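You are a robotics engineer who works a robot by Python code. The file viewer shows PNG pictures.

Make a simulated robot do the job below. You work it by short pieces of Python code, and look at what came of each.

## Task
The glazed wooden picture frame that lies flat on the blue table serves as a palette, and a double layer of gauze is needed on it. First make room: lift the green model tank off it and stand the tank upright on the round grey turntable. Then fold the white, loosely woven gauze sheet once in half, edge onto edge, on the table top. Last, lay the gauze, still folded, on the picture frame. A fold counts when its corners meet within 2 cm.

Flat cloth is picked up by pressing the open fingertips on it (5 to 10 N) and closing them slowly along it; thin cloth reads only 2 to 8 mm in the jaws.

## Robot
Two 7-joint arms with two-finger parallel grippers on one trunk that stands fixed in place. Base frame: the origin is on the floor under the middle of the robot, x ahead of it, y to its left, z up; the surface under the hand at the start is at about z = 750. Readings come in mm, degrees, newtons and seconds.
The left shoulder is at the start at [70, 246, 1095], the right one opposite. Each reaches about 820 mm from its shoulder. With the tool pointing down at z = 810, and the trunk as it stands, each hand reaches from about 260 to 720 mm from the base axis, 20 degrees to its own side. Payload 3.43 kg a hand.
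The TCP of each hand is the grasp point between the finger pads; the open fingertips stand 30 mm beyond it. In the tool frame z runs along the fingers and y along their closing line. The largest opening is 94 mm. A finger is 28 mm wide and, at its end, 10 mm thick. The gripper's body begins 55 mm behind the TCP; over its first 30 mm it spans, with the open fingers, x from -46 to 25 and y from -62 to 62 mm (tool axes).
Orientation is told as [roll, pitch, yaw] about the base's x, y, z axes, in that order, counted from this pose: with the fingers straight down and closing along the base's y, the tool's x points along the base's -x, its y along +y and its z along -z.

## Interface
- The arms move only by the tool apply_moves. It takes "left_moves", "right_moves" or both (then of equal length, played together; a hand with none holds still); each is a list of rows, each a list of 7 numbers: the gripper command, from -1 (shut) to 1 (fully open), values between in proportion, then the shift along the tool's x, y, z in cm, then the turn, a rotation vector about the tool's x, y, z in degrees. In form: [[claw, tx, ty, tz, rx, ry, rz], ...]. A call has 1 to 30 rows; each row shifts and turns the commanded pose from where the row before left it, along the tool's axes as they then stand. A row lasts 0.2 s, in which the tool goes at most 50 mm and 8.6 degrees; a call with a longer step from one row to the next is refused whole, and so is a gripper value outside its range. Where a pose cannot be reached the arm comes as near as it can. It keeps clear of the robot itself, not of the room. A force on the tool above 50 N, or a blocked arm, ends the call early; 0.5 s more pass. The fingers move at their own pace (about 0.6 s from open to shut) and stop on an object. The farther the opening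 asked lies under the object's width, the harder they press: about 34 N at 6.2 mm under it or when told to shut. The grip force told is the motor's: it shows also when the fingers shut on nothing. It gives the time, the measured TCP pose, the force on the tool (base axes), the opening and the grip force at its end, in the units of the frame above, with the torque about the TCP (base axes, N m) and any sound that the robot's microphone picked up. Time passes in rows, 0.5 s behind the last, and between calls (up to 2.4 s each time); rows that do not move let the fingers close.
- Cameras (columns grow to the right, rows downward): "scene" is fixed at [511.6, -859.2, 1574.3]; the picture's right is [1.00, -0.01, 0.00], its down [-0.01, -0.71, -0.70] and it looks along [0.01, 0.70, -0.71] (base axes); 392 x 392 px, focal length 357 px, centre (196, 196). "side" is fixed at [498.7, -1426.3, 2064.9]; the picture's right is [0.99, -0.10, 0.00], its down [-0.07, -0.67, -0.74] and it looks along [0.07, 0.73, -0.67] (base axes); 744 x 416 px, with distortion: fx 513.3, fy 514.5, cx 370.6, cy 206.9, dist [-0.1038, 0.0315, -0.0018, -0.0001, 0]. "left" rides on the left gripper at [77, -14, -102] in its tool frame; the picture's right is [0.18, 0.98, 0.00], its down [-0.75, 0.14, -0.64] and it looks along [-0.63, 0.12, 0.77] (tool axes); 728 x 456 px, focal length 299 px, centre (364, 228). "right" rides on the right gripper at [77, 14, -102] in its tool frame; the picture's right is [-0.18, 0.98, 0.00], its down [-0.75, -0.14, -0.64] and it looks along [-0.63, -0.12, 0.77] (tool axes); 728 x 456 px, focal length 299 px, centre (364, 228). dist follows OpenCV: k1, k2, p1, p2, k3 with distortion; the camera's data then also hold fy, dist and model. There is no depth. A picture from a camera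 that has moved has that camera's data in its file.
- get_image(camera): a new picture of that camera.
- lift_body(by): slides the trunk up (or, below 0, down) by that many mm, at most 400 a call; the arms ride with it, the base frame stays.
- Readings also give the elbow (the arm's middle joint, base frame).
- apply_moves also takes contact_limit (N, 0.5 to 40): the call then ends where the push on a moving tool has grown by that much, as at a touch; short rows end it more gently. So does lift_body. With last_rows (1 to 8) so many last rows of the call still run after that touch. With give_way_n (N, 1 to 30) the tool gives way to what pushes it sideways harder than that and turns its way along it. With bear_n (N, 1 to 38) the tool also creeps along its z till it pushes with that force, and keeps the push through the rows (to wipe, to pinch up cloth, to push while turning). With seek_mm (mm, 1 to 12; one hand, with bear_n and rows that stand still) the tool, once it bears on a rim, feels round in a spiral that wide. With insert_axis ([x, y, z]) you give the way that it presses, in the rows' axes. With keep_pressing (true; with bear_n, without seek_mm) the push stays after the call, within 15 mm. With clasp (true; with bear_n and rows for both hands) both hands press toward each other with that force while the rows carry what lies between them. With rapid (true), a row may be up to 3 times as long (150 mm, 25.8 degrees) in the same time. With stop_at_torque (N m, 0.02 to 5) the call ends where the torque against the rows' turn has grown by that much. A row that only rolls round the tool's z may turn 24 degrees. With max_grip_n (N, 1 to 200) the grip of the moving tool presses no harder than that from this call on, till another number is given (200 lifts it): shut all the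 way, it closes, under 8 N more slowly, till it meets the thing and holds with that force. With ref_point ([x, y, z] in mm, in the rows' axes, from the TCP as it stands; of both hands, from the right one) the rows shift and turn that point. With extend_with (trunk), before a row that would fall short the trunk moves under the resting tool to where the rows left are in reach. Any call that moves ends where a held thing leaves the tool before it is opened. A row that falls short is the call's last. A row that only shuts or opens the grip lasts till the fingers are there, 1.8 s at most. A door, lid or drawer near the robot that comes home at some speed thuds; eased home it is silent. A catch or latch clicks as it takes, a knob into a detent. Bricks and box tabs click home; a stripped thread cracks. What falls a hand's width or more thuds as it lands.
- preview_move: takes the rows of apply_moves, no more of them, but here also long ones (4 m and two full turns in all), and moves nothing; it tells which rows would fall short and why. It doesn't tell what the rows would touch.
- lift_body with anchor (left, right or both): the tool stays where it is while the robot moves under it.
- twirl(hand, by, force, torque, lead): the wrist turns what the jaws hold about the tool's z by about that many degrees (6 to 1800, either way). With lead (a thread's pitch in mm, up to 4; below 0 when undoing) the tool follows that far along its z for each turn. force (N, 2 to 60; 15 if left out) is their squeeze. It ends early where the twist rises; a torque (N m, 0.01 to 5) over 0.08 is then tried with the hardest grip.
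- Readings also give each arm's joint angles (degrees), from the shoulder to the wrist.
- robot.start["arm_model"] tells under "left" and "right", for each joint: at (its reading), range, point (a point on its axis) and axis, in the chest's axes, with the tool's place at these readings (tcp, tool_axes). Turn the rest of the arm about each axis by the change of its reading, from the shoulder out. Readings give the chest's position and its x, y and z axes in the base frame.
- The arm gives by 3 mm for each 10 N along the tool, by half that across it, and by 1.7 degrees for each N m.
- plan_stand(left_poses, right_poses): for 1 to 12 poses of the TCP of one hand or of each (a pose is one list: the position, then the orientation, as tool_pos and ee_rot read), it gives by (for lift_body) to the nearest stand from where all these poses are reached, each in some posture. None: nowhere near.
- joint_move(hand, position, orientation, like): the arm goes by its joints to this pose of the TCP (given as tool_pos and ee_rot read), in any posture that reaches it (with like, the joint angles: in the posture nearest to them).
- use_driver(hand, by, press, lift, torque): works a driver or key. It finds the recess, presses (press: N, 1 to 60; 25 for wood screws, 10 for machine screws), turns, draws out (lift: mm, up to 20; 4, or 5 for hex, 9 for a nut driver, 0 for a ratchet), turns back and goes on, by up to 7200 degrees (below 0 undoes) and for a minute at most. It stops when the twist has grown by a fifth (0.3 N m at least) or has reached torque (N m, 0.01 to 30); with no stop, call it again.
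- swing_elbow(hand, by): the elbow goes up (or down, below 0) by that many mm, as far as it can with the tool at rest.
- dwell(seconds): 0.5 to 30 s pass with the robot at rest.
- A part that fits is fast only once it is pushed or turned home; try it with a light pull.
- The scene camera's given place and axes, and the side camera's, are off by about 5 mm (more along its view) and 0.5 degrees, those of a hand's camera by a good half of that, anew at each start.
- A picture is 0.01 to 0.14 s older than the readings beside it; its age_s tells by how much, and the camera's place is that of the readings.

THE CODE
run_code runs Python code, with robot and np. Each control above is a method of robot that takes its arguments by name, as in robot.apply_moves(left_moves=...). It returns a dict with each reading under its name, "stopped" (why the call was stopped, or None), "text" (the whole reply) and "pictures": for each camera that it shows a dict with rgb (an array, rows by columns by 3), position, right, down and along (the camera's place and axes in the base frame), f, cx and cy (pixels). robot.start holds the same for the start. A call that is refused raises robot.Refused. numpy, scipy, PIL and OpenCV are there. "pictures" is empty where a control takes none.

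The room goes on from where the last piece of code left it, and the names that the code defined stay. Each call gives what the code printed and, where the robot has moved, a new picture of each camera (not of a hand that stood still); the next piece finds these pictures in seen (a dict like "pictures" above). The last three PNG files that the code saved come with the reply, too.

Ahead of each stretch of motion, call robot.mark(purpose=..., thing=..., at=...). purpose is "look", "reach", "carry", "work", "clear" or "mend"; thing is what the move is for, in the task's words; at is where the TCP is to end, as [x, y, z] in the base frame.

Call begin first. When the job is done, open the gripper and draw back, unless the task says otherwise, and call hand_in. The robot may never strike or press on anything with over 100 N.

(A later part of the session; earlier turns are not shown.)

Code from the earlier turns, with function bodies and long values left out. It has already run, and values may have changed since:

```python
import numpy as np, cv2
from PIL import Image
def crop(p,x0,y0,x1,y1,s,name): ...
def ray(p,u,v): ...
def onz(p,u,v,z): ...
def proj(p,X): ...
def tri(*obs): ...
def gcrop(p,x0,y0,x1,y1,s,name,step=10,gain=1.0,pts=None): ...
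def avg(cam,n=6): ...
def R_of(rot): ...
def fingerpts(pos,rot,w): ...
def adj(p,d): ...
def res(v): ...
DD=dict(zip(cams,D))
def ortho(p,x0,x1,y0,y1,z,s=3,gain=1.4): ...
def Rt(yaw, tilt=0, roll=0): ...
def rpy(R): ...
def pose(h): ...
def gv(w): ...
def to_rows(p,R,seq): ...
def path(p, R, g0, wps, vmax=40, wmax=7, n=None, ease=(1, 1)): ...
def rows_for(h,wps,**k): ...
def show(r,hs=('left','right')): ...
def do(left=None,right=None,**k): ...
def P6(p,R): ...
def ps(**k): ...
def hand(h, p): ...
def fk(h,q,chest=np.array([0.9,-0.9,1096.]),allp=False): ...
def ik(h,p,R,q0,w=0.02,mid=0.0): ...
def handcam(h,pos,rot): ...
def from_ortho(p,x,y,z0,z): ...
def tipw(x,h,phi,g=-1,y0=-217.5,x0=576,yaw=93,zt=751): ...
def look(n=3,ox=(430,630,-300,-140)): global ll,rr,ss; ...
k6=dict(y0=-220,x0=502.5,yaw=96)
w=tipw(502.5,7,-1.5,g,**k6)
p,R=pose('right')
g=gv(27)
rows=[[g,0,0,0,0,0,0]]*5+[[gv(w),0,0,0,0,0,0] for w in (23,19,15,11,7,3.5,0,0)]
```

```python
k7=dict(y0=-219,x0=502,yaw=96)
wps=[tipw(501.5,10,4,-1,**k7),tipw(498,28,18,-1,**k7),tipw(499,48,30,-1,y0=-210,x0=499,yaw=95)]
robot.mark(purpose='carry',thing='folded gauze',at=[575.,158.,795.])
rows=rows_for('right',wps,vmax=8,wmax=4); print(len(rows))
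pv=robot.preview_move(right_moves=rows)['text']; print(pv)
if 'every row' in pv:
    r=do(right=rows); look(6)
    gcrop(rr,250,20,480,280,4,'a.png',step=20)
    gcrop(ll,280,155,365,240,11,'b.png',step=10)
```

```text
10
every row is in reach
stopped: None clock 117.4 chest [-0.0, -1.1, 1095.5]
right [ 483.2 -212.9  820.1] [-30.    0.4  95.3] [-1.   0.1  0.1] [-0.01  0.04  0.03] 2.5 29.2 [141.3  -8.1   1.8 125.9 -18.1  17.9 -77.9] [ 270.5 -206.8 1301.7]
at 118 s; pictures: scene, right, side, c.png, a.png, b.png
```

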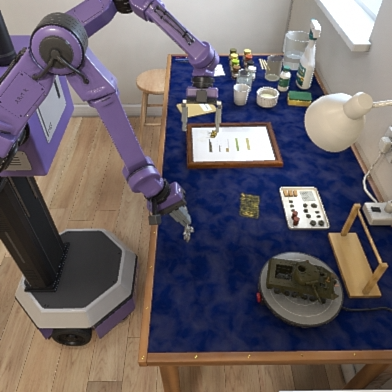

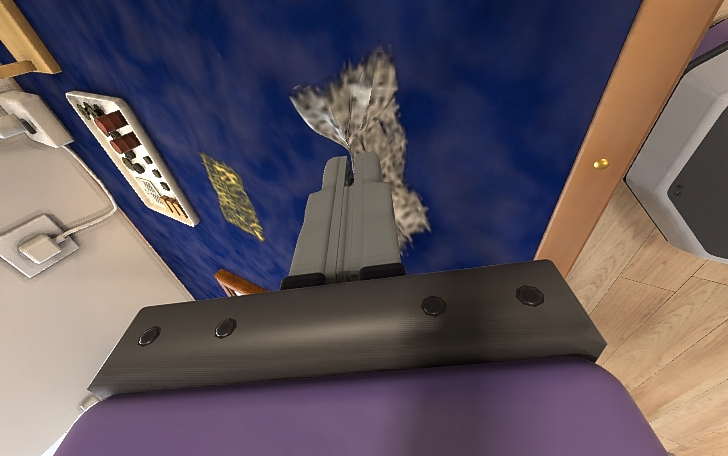

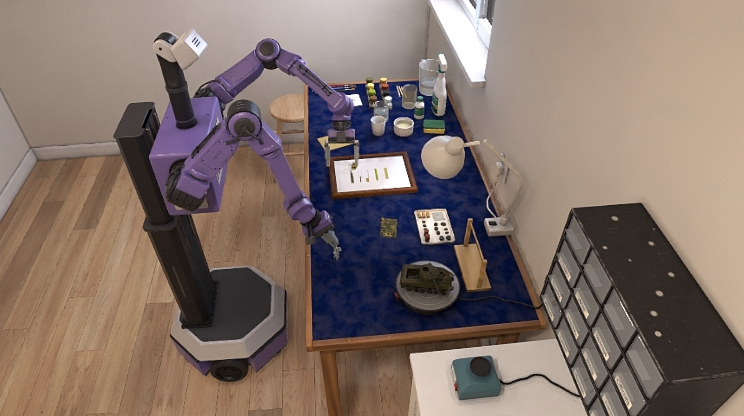

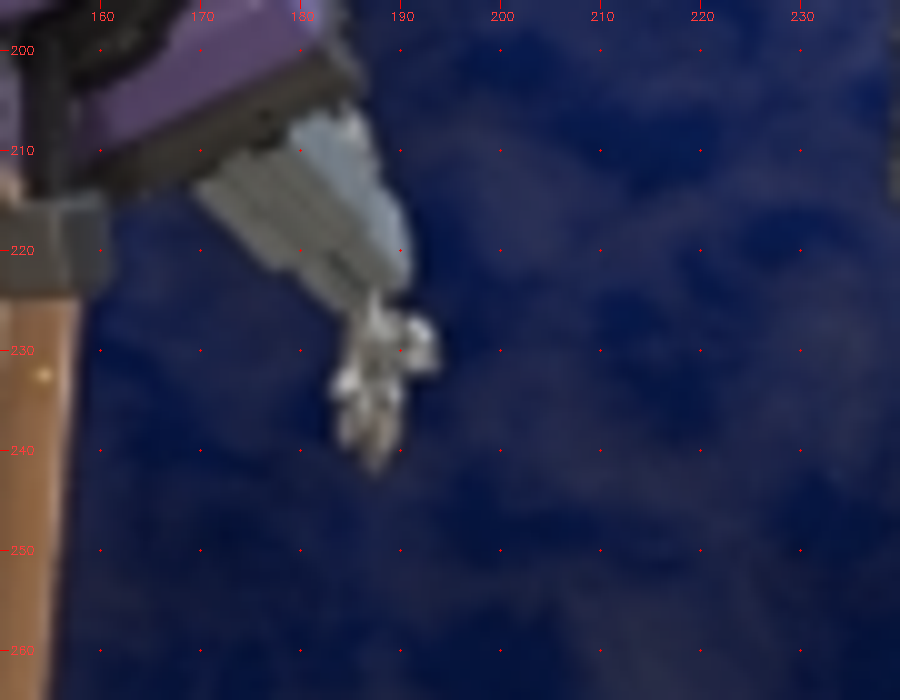

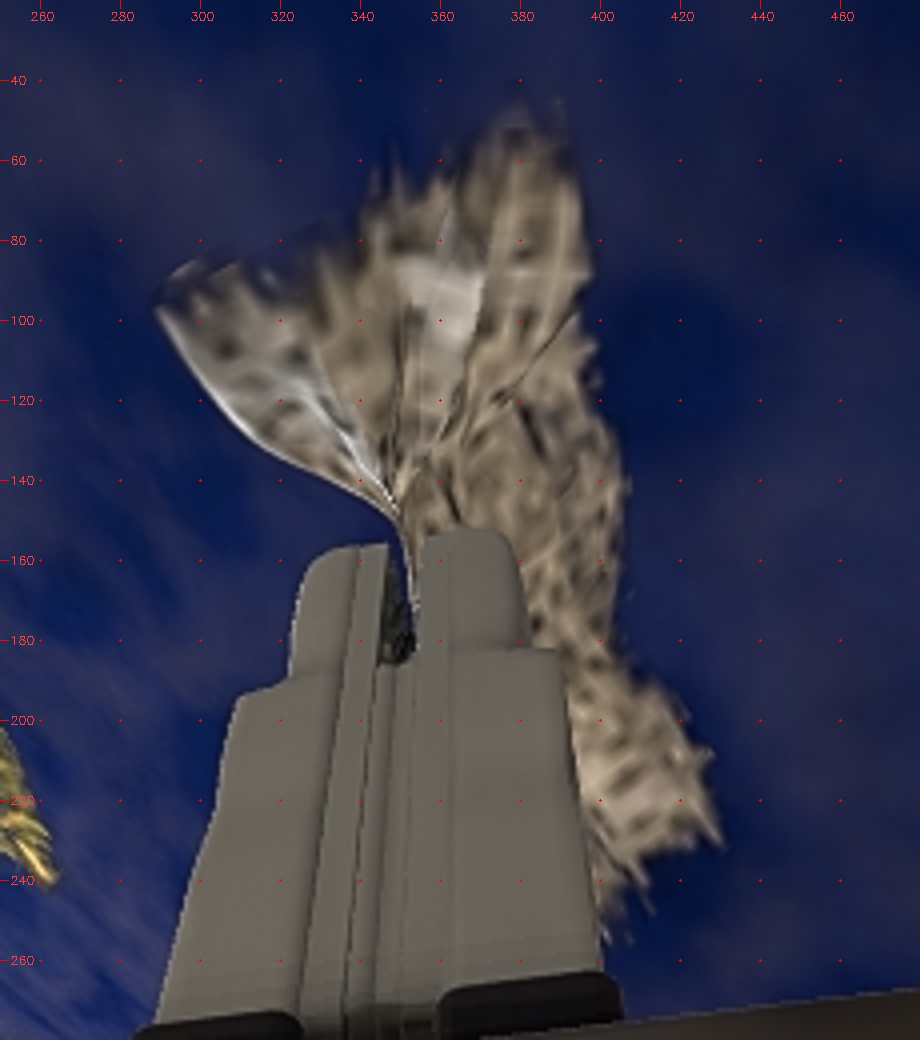

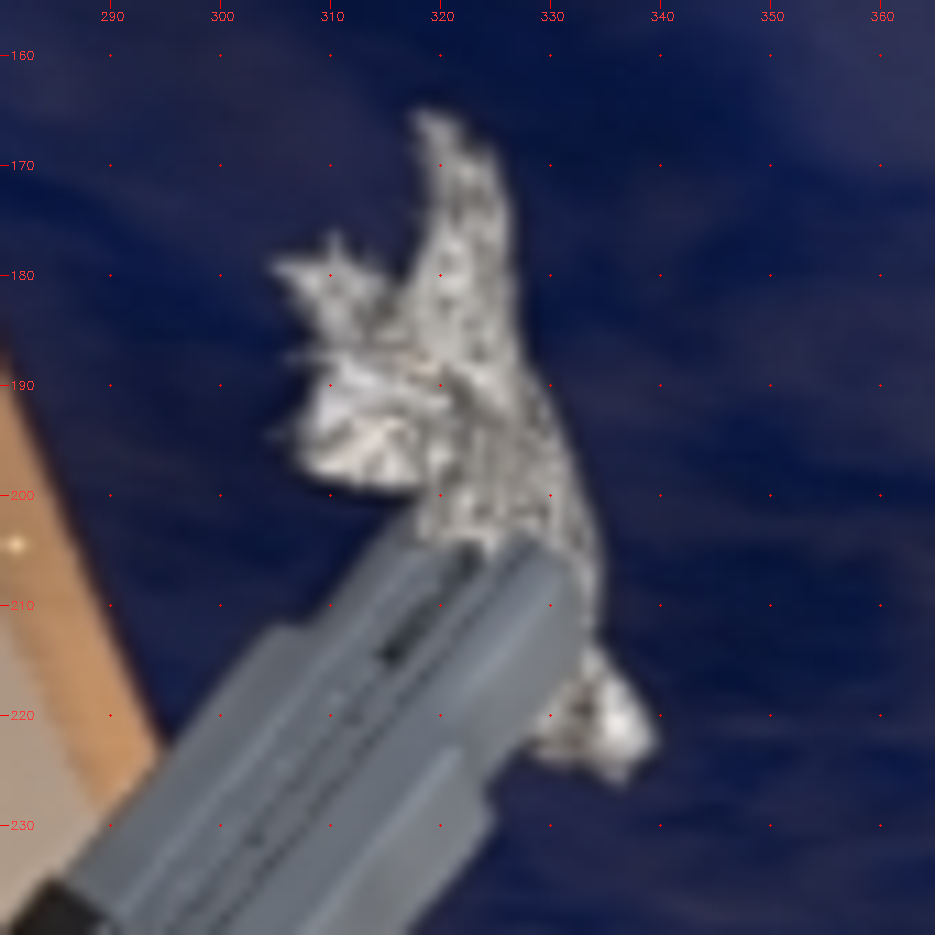

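```python
print('low +y',tri((ll,318,165),(ss,186,218)) ,'top +y',tri((ll,305,195),(rr,430,230)))
k8=dict(y0=160,x0=592,yaw=91.5,zt=760)
wR=[tipw(503,72,38,-1,y0=-170,x0=503,yaw=94),tipw(535,92,42,-1,y0=20,x0=535,yaw=92.5),tipw(556,74,42,-1,y0=140,x0=556,yaw=91.5,zt=760),tipw(559,54,42,-1,**k8)]
p,R=pose('right'); sR=path(p,R,-1,wR,vmax=22,wmax=4); n=len(sR); rowsR=to_rows(p,R,sR)
pL,RL=pose('left'); sL=path(pL,RL,1,[([590,345,960],Rt(-90,22),gv(40))],n=13)
sL=sL+[sL[-1]]*(n-len(sL)); rowsL=to_rows(pL,RL,sL)
print(n,np.abs(rowsR).max(0),np.abs(rowsL).max(0))
ext=to_rows(p,R,sR+[tipw(575,26,35,-1,**k8),tipw(594,7,27,-1,**k8),tipw(585,50,30,-1,**k8)])
print(robot.preview_move(right_moves=ext,left_moves=rowsL+[[rowsL[-1][0],0,0,0,0,0,0]]*3)['text'])
pv=robot.preview_move(right_moves=rowsR,left_moves=rowsL)['text']; print(pv)
def look2(n=5,box=(500,680,80,260)):
    global rr,ll,ss
    rr=hand('right',avg('right',n)); ll=hand('left',avg('left',n)); ss=adj(avg('scene',n),DD['scene'])
if 'every row' in pv:
    robot.mark(purpose='carry',thing='folded gauze',at=list(map(float,tipw(594,7,27,-1,**k8)[0])))
    r=do(right=rowsR,left=rowsL); look2()
    gcrop(rr,220,0,520,280,4,'a.png',step=20)
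    gcrop(ll,260,70,460,230,5,'b.png',step=20)
```

```text
low +y (array([ 488.3, -161.7,  755.9]), [6.2, 6.2]) top +y (array([ 463.4, -188.8,  791.3]), [2.9, 2.9])
21 [1.         2.03937697 0.80300127 0.95023607 3.4026459  0.18624899
 0.54926619] [0.96866538 2.01817877 0.37271801 1.39439611 0.17799832 0.74568969
 0.39906685]
right hand would fall short: row 18, 19, 21, 22, 23 (row 18: the arm would meet the robot's body; short by 20.0 mm and 0.0 degrees; no clear posture reaches the last pose from here; it does with the tool turned by [0.0, -15.0, 0.0] degrees about the base axes; with extend_with the robot looks for a place from which the rows are in reach)
right hand would fall short: row 18, 19, 21 (row 18: the arm would meet the robot's body; short by 20.0 mm and 0.0 degrees; another posture of the arm reaches the last pose; with extend_with the robot looks for a place from which the rows are in reach)
at 118 s; pictures: scene, side
```

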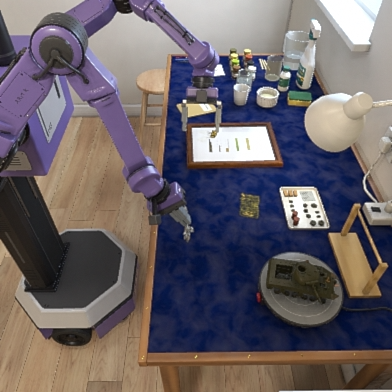

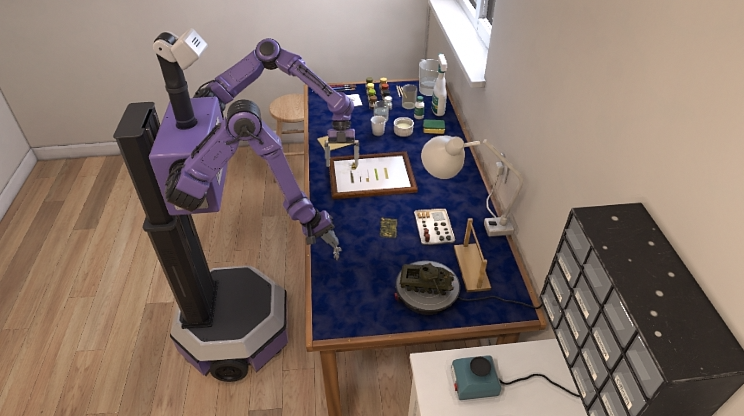

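```python
def tipv(xy,h,phi,yaw,g=-1,zt=760):
    R=Rt(yaw,0,-phi); tip=np.array([xy[0],xy[1],zt+h]); return (tip-30*R[:,2],R,g)
def plan(end,yaw,ph1,ph2):
    end=np.array(end,float); d=np.array([np.cos(np.radians(yaw-90)),np.sin(np.radians(yaw-90))])
    a=end-35*d
    wR=[tipv((508,-170),62,min(36,ph1),95+(yaw-95)*0.12),tipv((0.35*508+0.65*a[0]+8,0),82,ph1,95+(yaw-95)*0.6),tipv(a-[2,18],72,ph1,yaw),tipv(a,54,ph1,yaw)]
    wD=[tipv(end-18*d,26,(ph1+ph2)/2,yaw),tipv(end,7,ph2,yaw),tipv(end-8*d,50,ph2+4,yaw)]
    return wR,wD
p,R=pose('right')
for end,yaw,ph1,ph2 in [((605,155),91.5,32,28),((620,152),91.5,34,30),((640,150),91.5,40,36),((590,175),181.5,42,30),((600,170),127,40,25),((605,160),110,38,25)]:
    wR,wD=plan(end,yaw,ph1,ph2); sR=path(p,R,-1,wR,vmax=22,wmax=5); n=len(sR)
    sL=path(pL,RL,1,[([590,345,960],Rt(-90,22),gv(40))],n=13); sL=sL+[sL[-1]]*(n+3-len(sL))
    print(end,yaw,ph1,ph2,n,robot.preview_move(right_moves=to_rows(p,R,sR+wD),left_moves=to_rows(pL,RL,sL))['text'])
```

```text
(605, 155) 91.5 32 28 20 right hand would fall short: row 10, 11, 12, 13, 14, 15, 16, 17, 18, 21, 22 (row 10: joint 7 at its end (1 is at the shoulder); short by 11.0 mm and 0.0 degrees; no clear posture reaches the last pose from here; it does with the tool turned by [1.0, -30.0, 0.0] degrees about the base axes; with extend_with the robot looks for a place from which the rows are in reach)
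(620, 152) 91.5 34 30 20 right hand would fall short: row 11, 12, 13, 14, 15, 16, 17, 18, 21, 22 (row 11: joint 7 at its end (1 is at the shoulder); short by 6.0 mm and 0.0 degrees; the last pose is in reach with the trunk moved by -300.0 mm; with extend_with the robot looks for a place from which the rows are in reach)
(640, 150) 91.5 40 36 21 right hand would fall short: row 16, 17, 18, 19, 20, 22, 23 (row 16: the arm would meet the robot's body; short by 20.0 mm and 0.0 degrees; the last pose is in reach with the trunk moved by -300.0 mm; with extend_with the robot looks for a place from which the rows are in reach)
(590, 175) 181.5 42 30 22 every row is in reach
(600, 170) 127 40 25 20 right hand would fall short: row 17, 18, 21, 22 (row 17: the arm would meet the robot's body; short by 11.0 mm and 1.0 degrees; no clear posture reaches the last pose from here; it does with the tool turned by [28.0, -6.0, 10.0] degrees about the base axes; with extend_with the robot looks for a place from which the rows are in reach)
(605, 160) 110 38 25 20 right hand would fall short: row 15, 16, 17, 18, 19, 21, 22 (row 15: the arm would meet the robot's body; short by 6.0 mm and 0.0 degrees; no clear posture reaches the last pose from here; it does with the tool turned by [-10.0, -26.0, -10.0] degrees about the base axes; with extend_with the robot looks for a place from which the rows are in reach)
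at 118 s; pictures: scene, side
```

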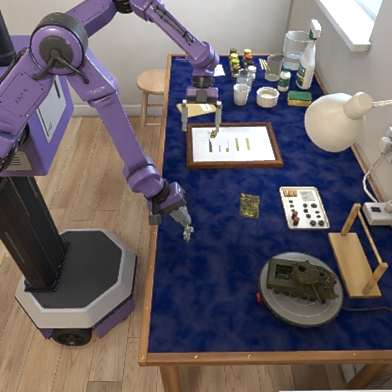

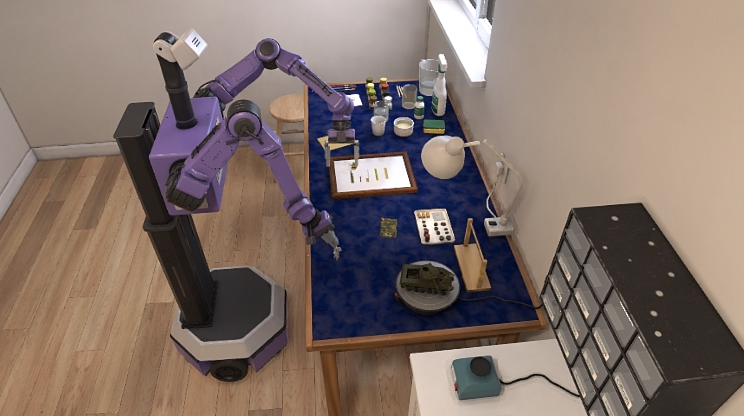

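```python
END=np.array([592.,168.]); YAW=181.5
wR,wD=plan(END,YAW,42,30); p,R=pose('right'); pL,RL=pose('left')
sR=path(p,R,-1,wR,vmax=20,wmax=4.6); n=len(sR)
sL=path(pL,RL,1,[([485,275,915],Rt(-25,14),gv(60))],n=14); 
print(n,robot.preview_move(right_moves=to_rows(p,R,sR+wD),left_moves=to_rows(pL,RL,sL+[sL[-1]]*(n+3-14)))['text'])
rowsR=to_rows(p,R,sR); rowsL=to_rows(pL,RL,sL+[sL[-1]]*(n-14)); print(np.abs(rowsR).max(0),np.abs(rowsL).max(0))
print('lowest tip z after row 4',min((s[0]+30*s[1][:,2])[2] for s in sR[4:-3]))
pv=robot.preview_move(right_moves=rowsR,left_moves=rowsL)['text']; print(pv)
if 'every row' in pv:
    robot.mark(purpose='carry',thing='folded gauze',at=list(map(float,wD[1][0])))
    r=do(right=rowsR,left=rowsL); look2()
    gcrop(rr,220,0,520,280,4,'a.png',step=20)
    gcrop(ll,240,80,460,260,5,'b.png',step=20)
```

```text
24 every row is in reach
[1.         1.45383923 1.38972175 1.61040103 2.34203116 2.97153877
 3.36916553] [0.98191489 1.51993231 0.94056092 0.64258068 2.18330715 1.18712364
 5.41034867]
lowest tip z after row 4 827.1113211739835
every row is in reach
stopped: None clock 123.2 chest [0.1, -1.3, 1095.5]
left [485.6 275.3 912.4] [ -0.1 -14.1 -25. ] [1.1 0.1 0.3] [ 0.02  0.   -0.03] 59.6 0.0 [156.   20.8   1.5 117.5 -17.3 -32.2  -4.6] [ 206.8  349.  1330.7]
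right [596.5 114.3 840.8] [-4.230e+01  1.000e-01 -1.788e+02] [ 0.  -0.2  0.3] [ 0.02  0.03 -0.04] 2.4 29.2 [  84.8    3.2   75.7   51.1  -31.7  -56.8 -137.1] [ 361.4 -236.5 1060.5]
at 124 s; pictures: scene, right, left, side, a.png, b.png
```

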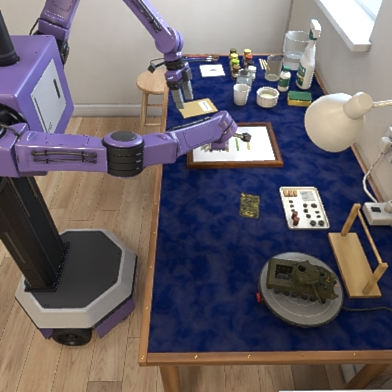

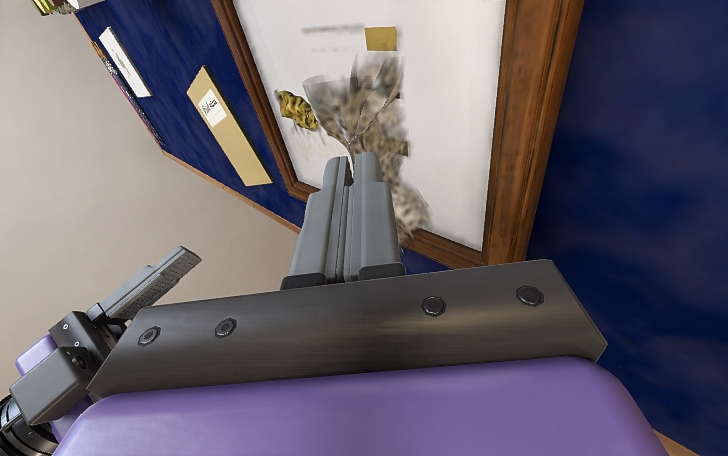

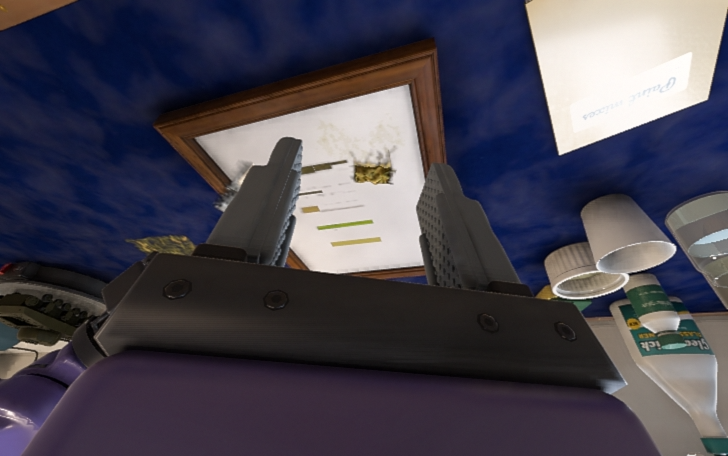

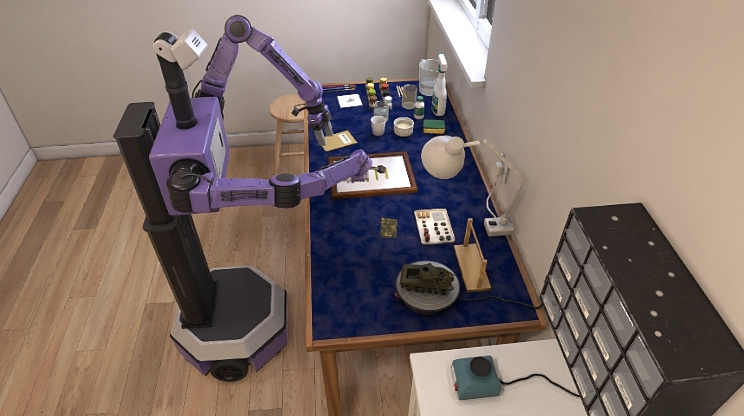

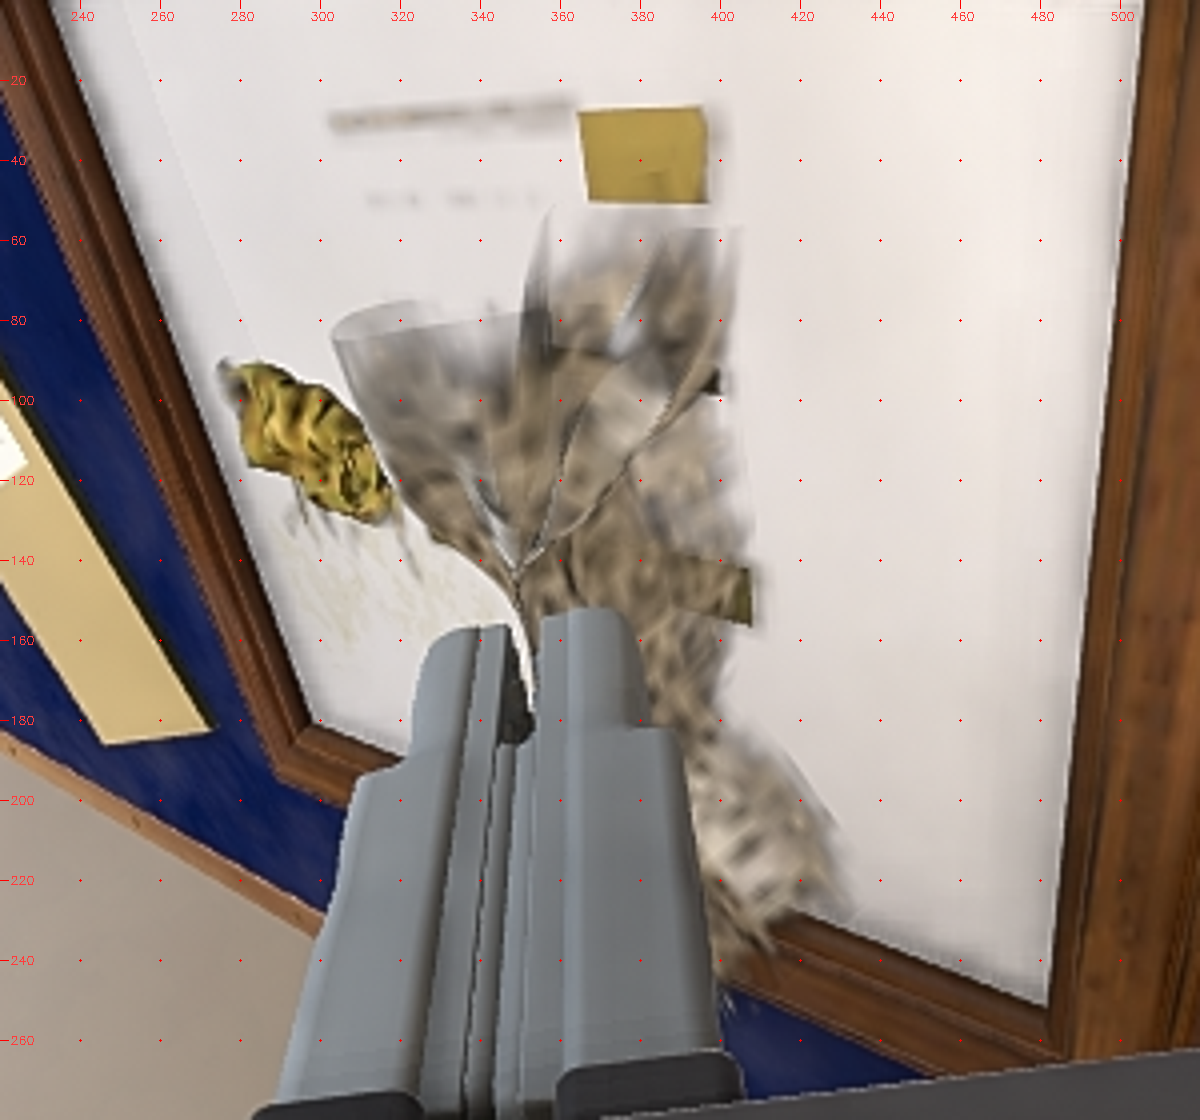

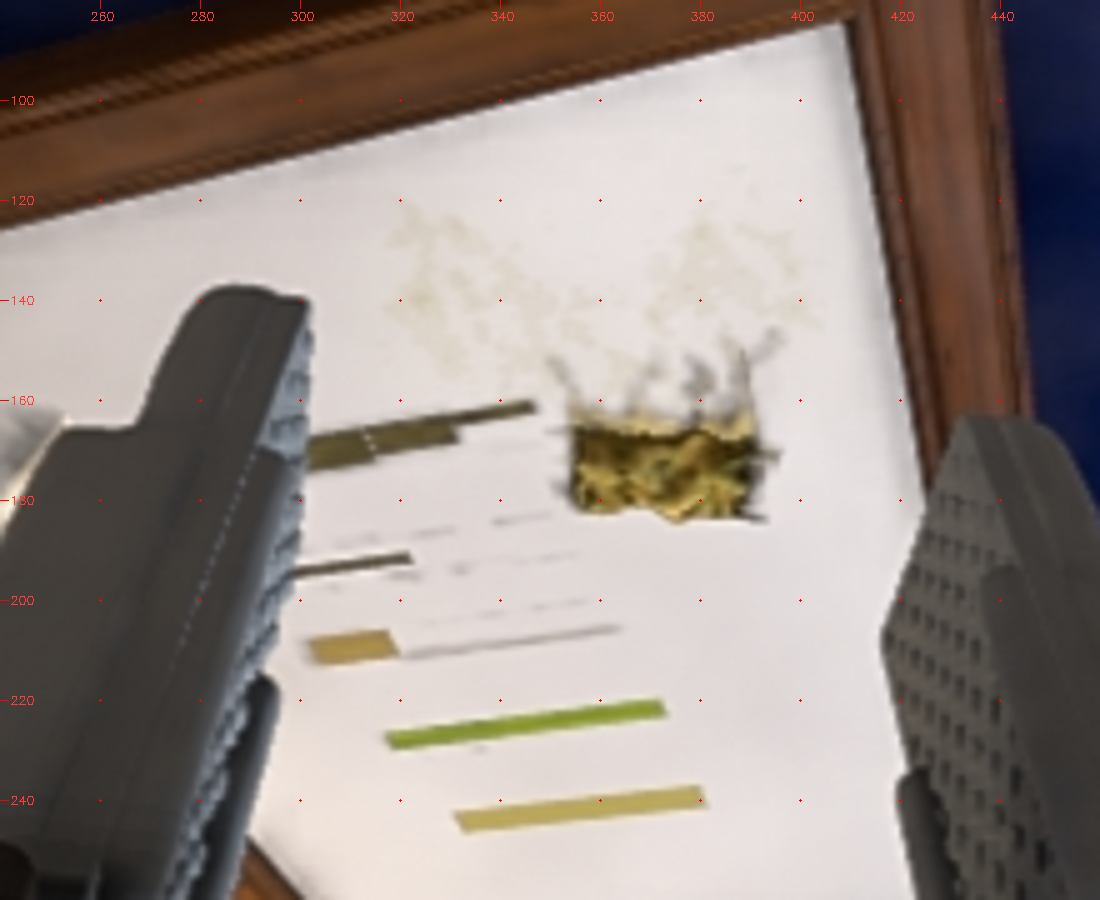

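```python
wps=[tipv((595,136),42,41,YAW),tipv((594,152),28,37,YAW),tipv((593,167),16,32,YAW),tipv((593,176),9,29,YAW)]
rows=rows_for('right',wps,vmax=7,wmax=3); print(len(rows))
pv=robot.preview_move(right_moves=rows)['text']; print(pv)
if 'every row' in pv:
    robot.mark(purpose='carry',thing='folded gauze',at=list(map(float,wps[-1][0])))
    r=do(right=rows,contact_limit=6); look2()
    gcrop(rr,240,20,500,280,4,'a.png',step=20,gain=0.7)
    gcrop(ll,220,100,400,240,6,'b.png',step=20,gain=0.7)
    p,R=pose('right'); print(p+30*R[:,2])
```

```text
13
every row is in reach
stopped: None clock 127.2 chest [-0.0, -1.1, 1095.5]
right [594.3 159.  794.8] [ -29.3   -0.3 -178.6] [ 0.1 -0.7  0.4] [0.04 0.01 0.  ] 2.4 28.9 [  78.2  -23.4   70.6   12.7  -30.5  -72.4 -134.9] [ 317.2 -104.7 1035.2]
[593.80435682 173.67374417 768.63828045]
at 127 s; pictures: scene, right, side, a.png, b.png
```

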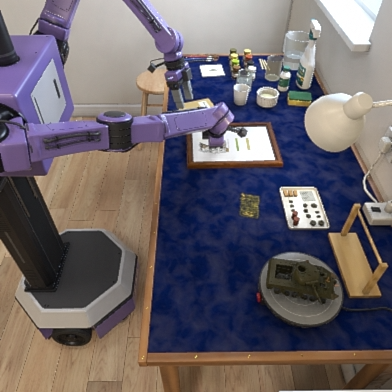

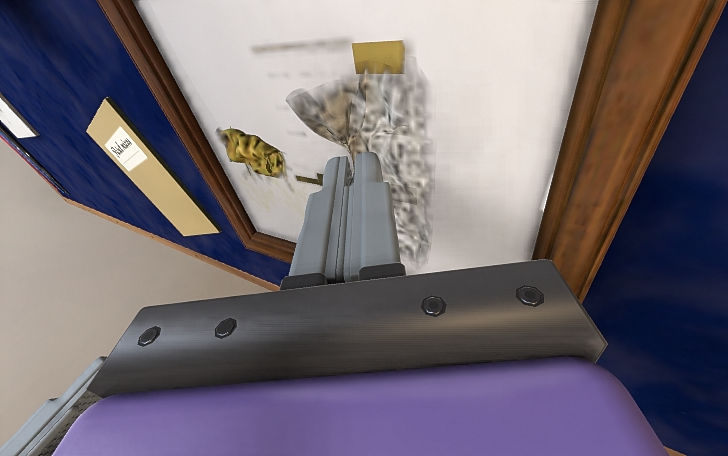

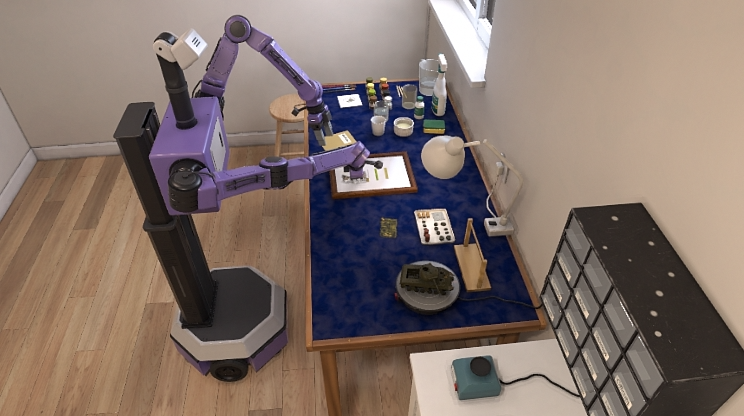

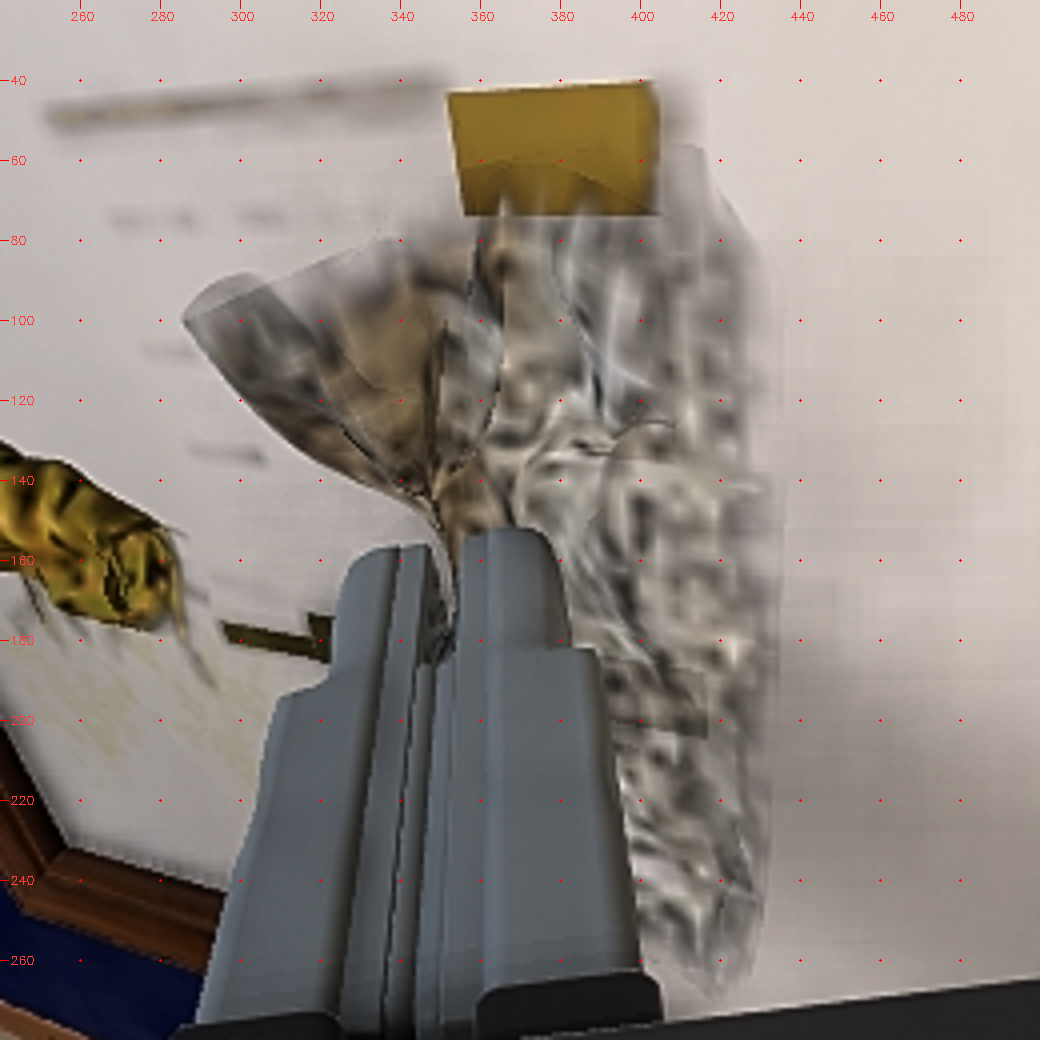

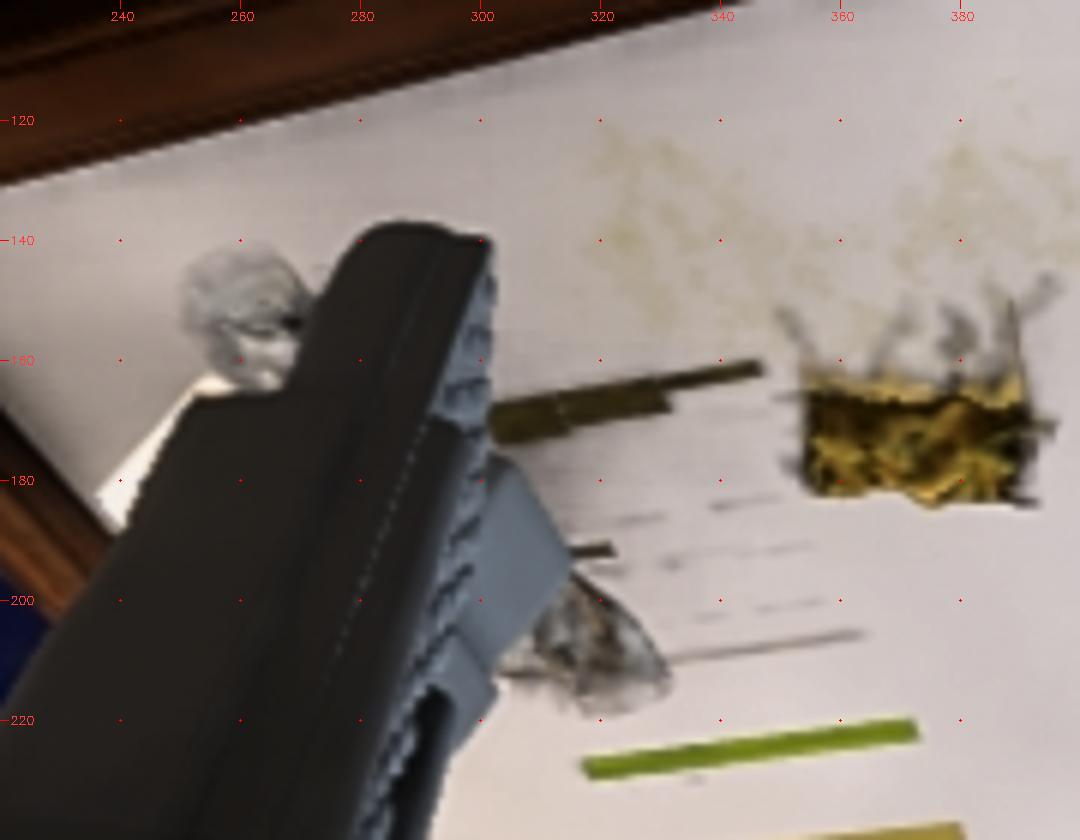

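```python
p,R=pose('right'); g=gv(20)
p1=p+[0,0,1.5]; p2=p+[0,-1,4]
rest=np.array([575,-45,885.])
seq=[(p1,R,gv(10)),(p2,R,g)]+path(p2,R,g,[(p2-22*R[:,2],R,g),(p2-55*R[:,2],R,gv(40)),(rest,Rt(90,20),1)],vmax=22,wmax=7)
rows=to_rows(p,R,seq); print(len(rows),np.abs(rows).max(0))
pv=robot.preview_move(right_moves=rows)['text']; print(pv)
if 'every row' in pv:
    robot.mark(purpose='clear',thing='folded gauze',at=list(map(float,rest)))
    r=do(right=rows); look2(8)
    gcrop(rr,280,150,440,260,7,'a.png',step=10,gain=0.7)
    gcrop(ll,230,120,360,235,8,'b.png',step=10,gain=0.7)
    Image.fromarray(ortho(ss,510,690,90,250,762,5,gain=0.6)).save('c.png')
```

```text
21 [1.         0.72320429 1.40341725 2.15233657 0.49848215 0.59979186
 6.82194758]
every row is in reach
stopped: None clock 131.8 chest [0.1, -1.4, 1095.3]
right [574.4 -44.8 884.7] [  0.  -19.9  90.3] [-0.1 -0.2  0.6] [ 0.    0.01 -0.04] 92.7 0.1 [116.8  14.   43.1  77.7 -16.6 -58.3 -43.1] [ 334.4 -298.5 1204.7]
at 132 s; pictures: scene, right, side, a.png, b.png, c.png
```

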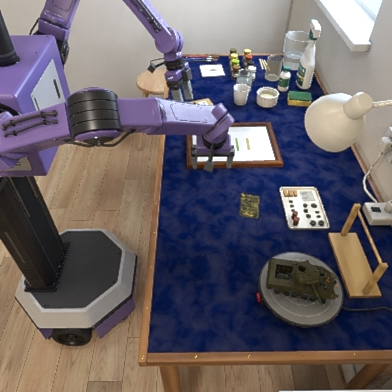

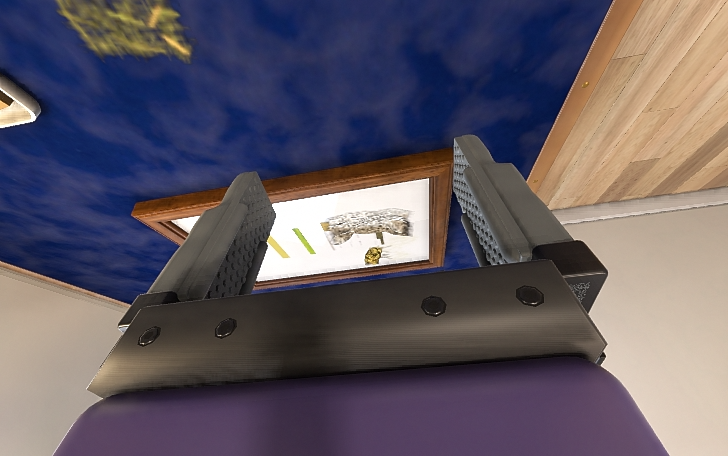

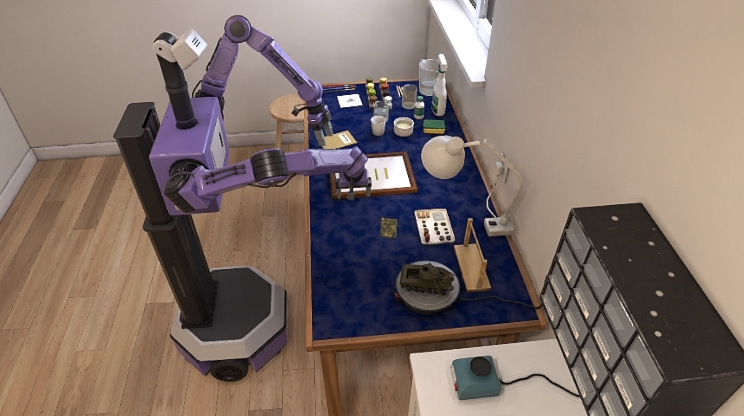

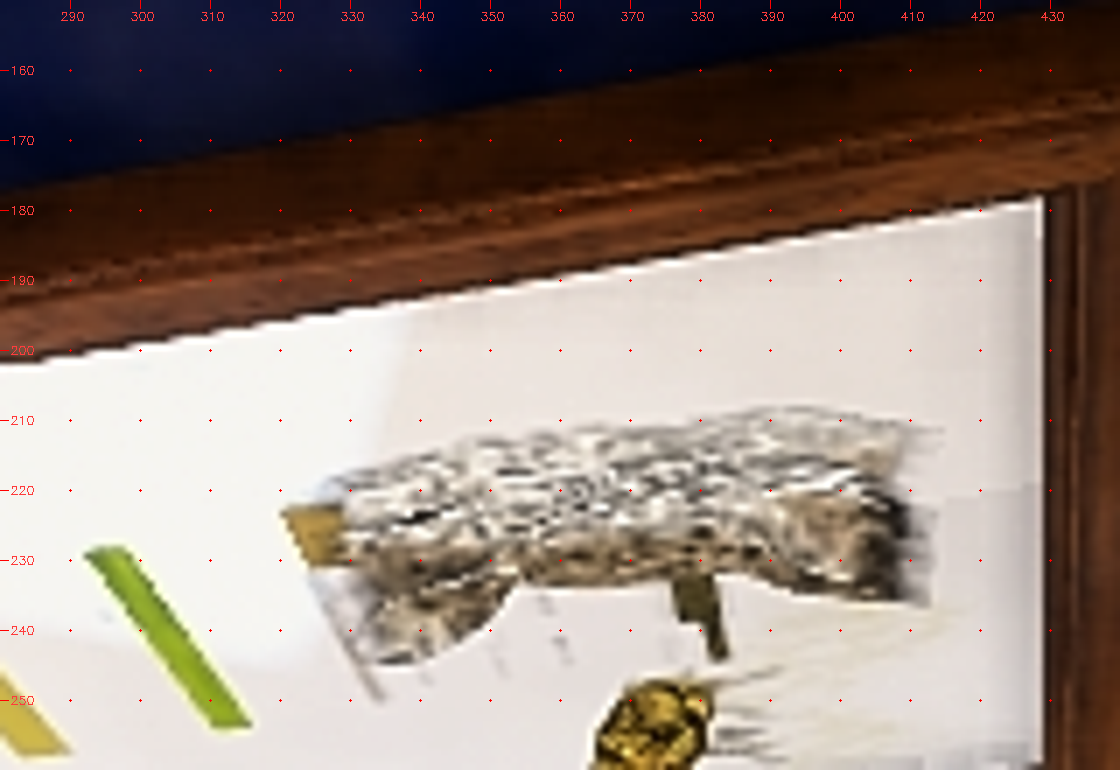

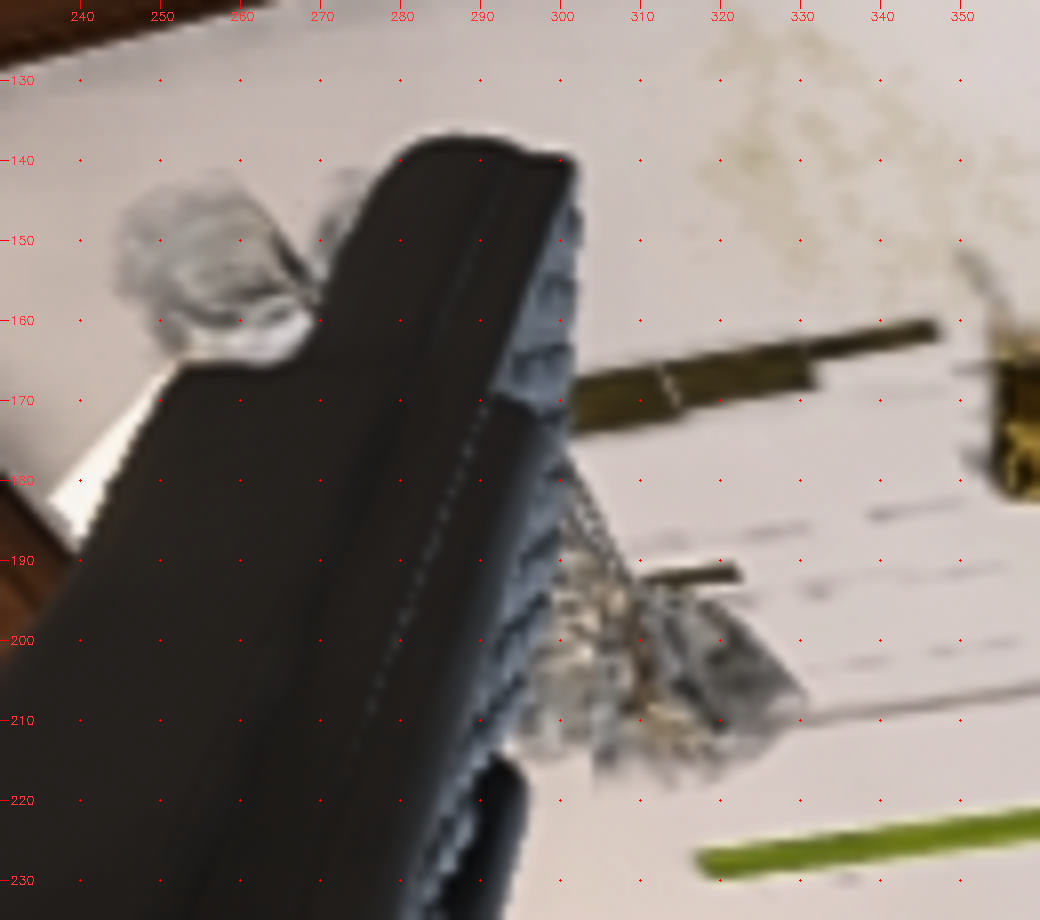

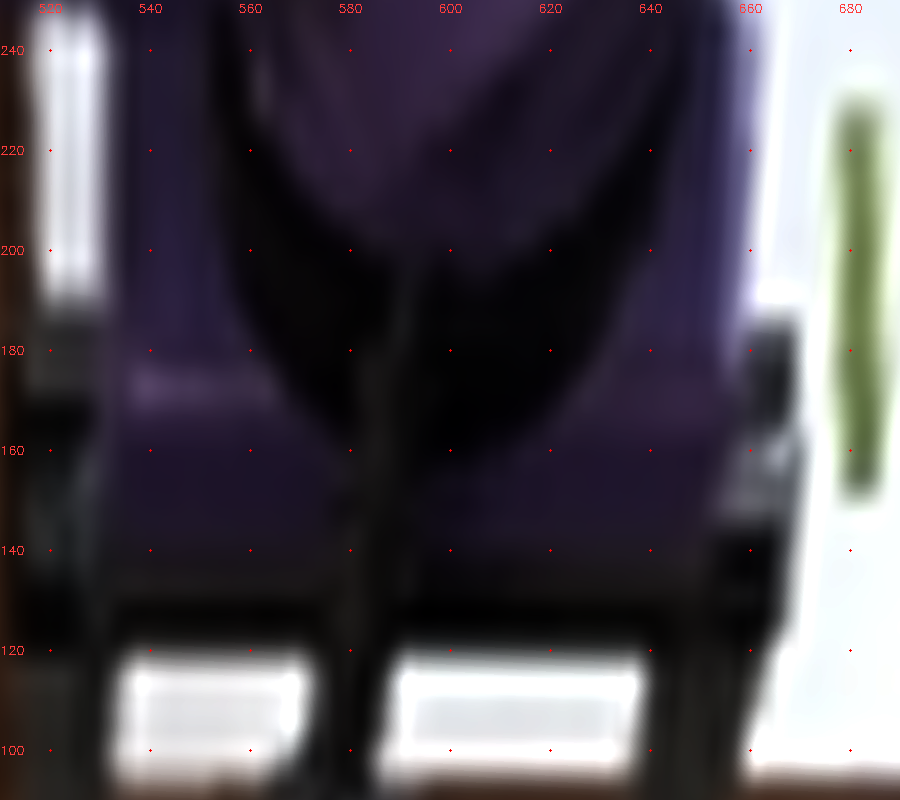

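```python
def tipl(x,y,h,phi=0,g=-1,yaw=1.5,zt=760.5,tilt=0):
    # phi>0: the -y finger is the lower one
    R=Rt(yaw,tilt,phi); tip=np.array([x,y,zt+h]); return (tip-30*R[:,2],R,g)
print(Rt(1.5,0,3)[:,1])
w=tipl(612,150,42)
robot.mark(purpose='reach',thing='folded gauze',at=list(map(float,w[0])))
rows=rows_for('left',[tipl(590,170,75,g=gv(10),yaw=-3,tilt=2),w],vmax=25); print(len(rows))
pv=robot.preview_move(left_moves=rows)['text']; print(pv)
if 'every row' in pv:
    r=do(left=rows,max_grip_n=200); look2(8)
    gcrop(ll,270,0,500,240,5,'a.png',step=20,gain=0.7)
    Image.fromarray(np.hstack([ortho(ll,525,665,110,230,763,5,gain=0.6),ortho(rr,525,665,110,230,763,5,gain=0.6)])).save('b.png')
```

```text
[-0.02614107  0.99828733  0.05233596]
11
every row is in reach
stopped: None clock 134.5 chest [0.1, -1.5, 1095.3]
left [610.3 148.5 835.2] [0.1 0.4 1.2] [-0.4  0.  -0.2] [0.03 0.   0.02] 0.0 24.2 [118.3  -4.5  11.3  66.6   6.7 -61.7  33.3] [ 335.7  221.8 1205.6]
at 134 s; pictures: scene, left, side, a.png, b.png
```

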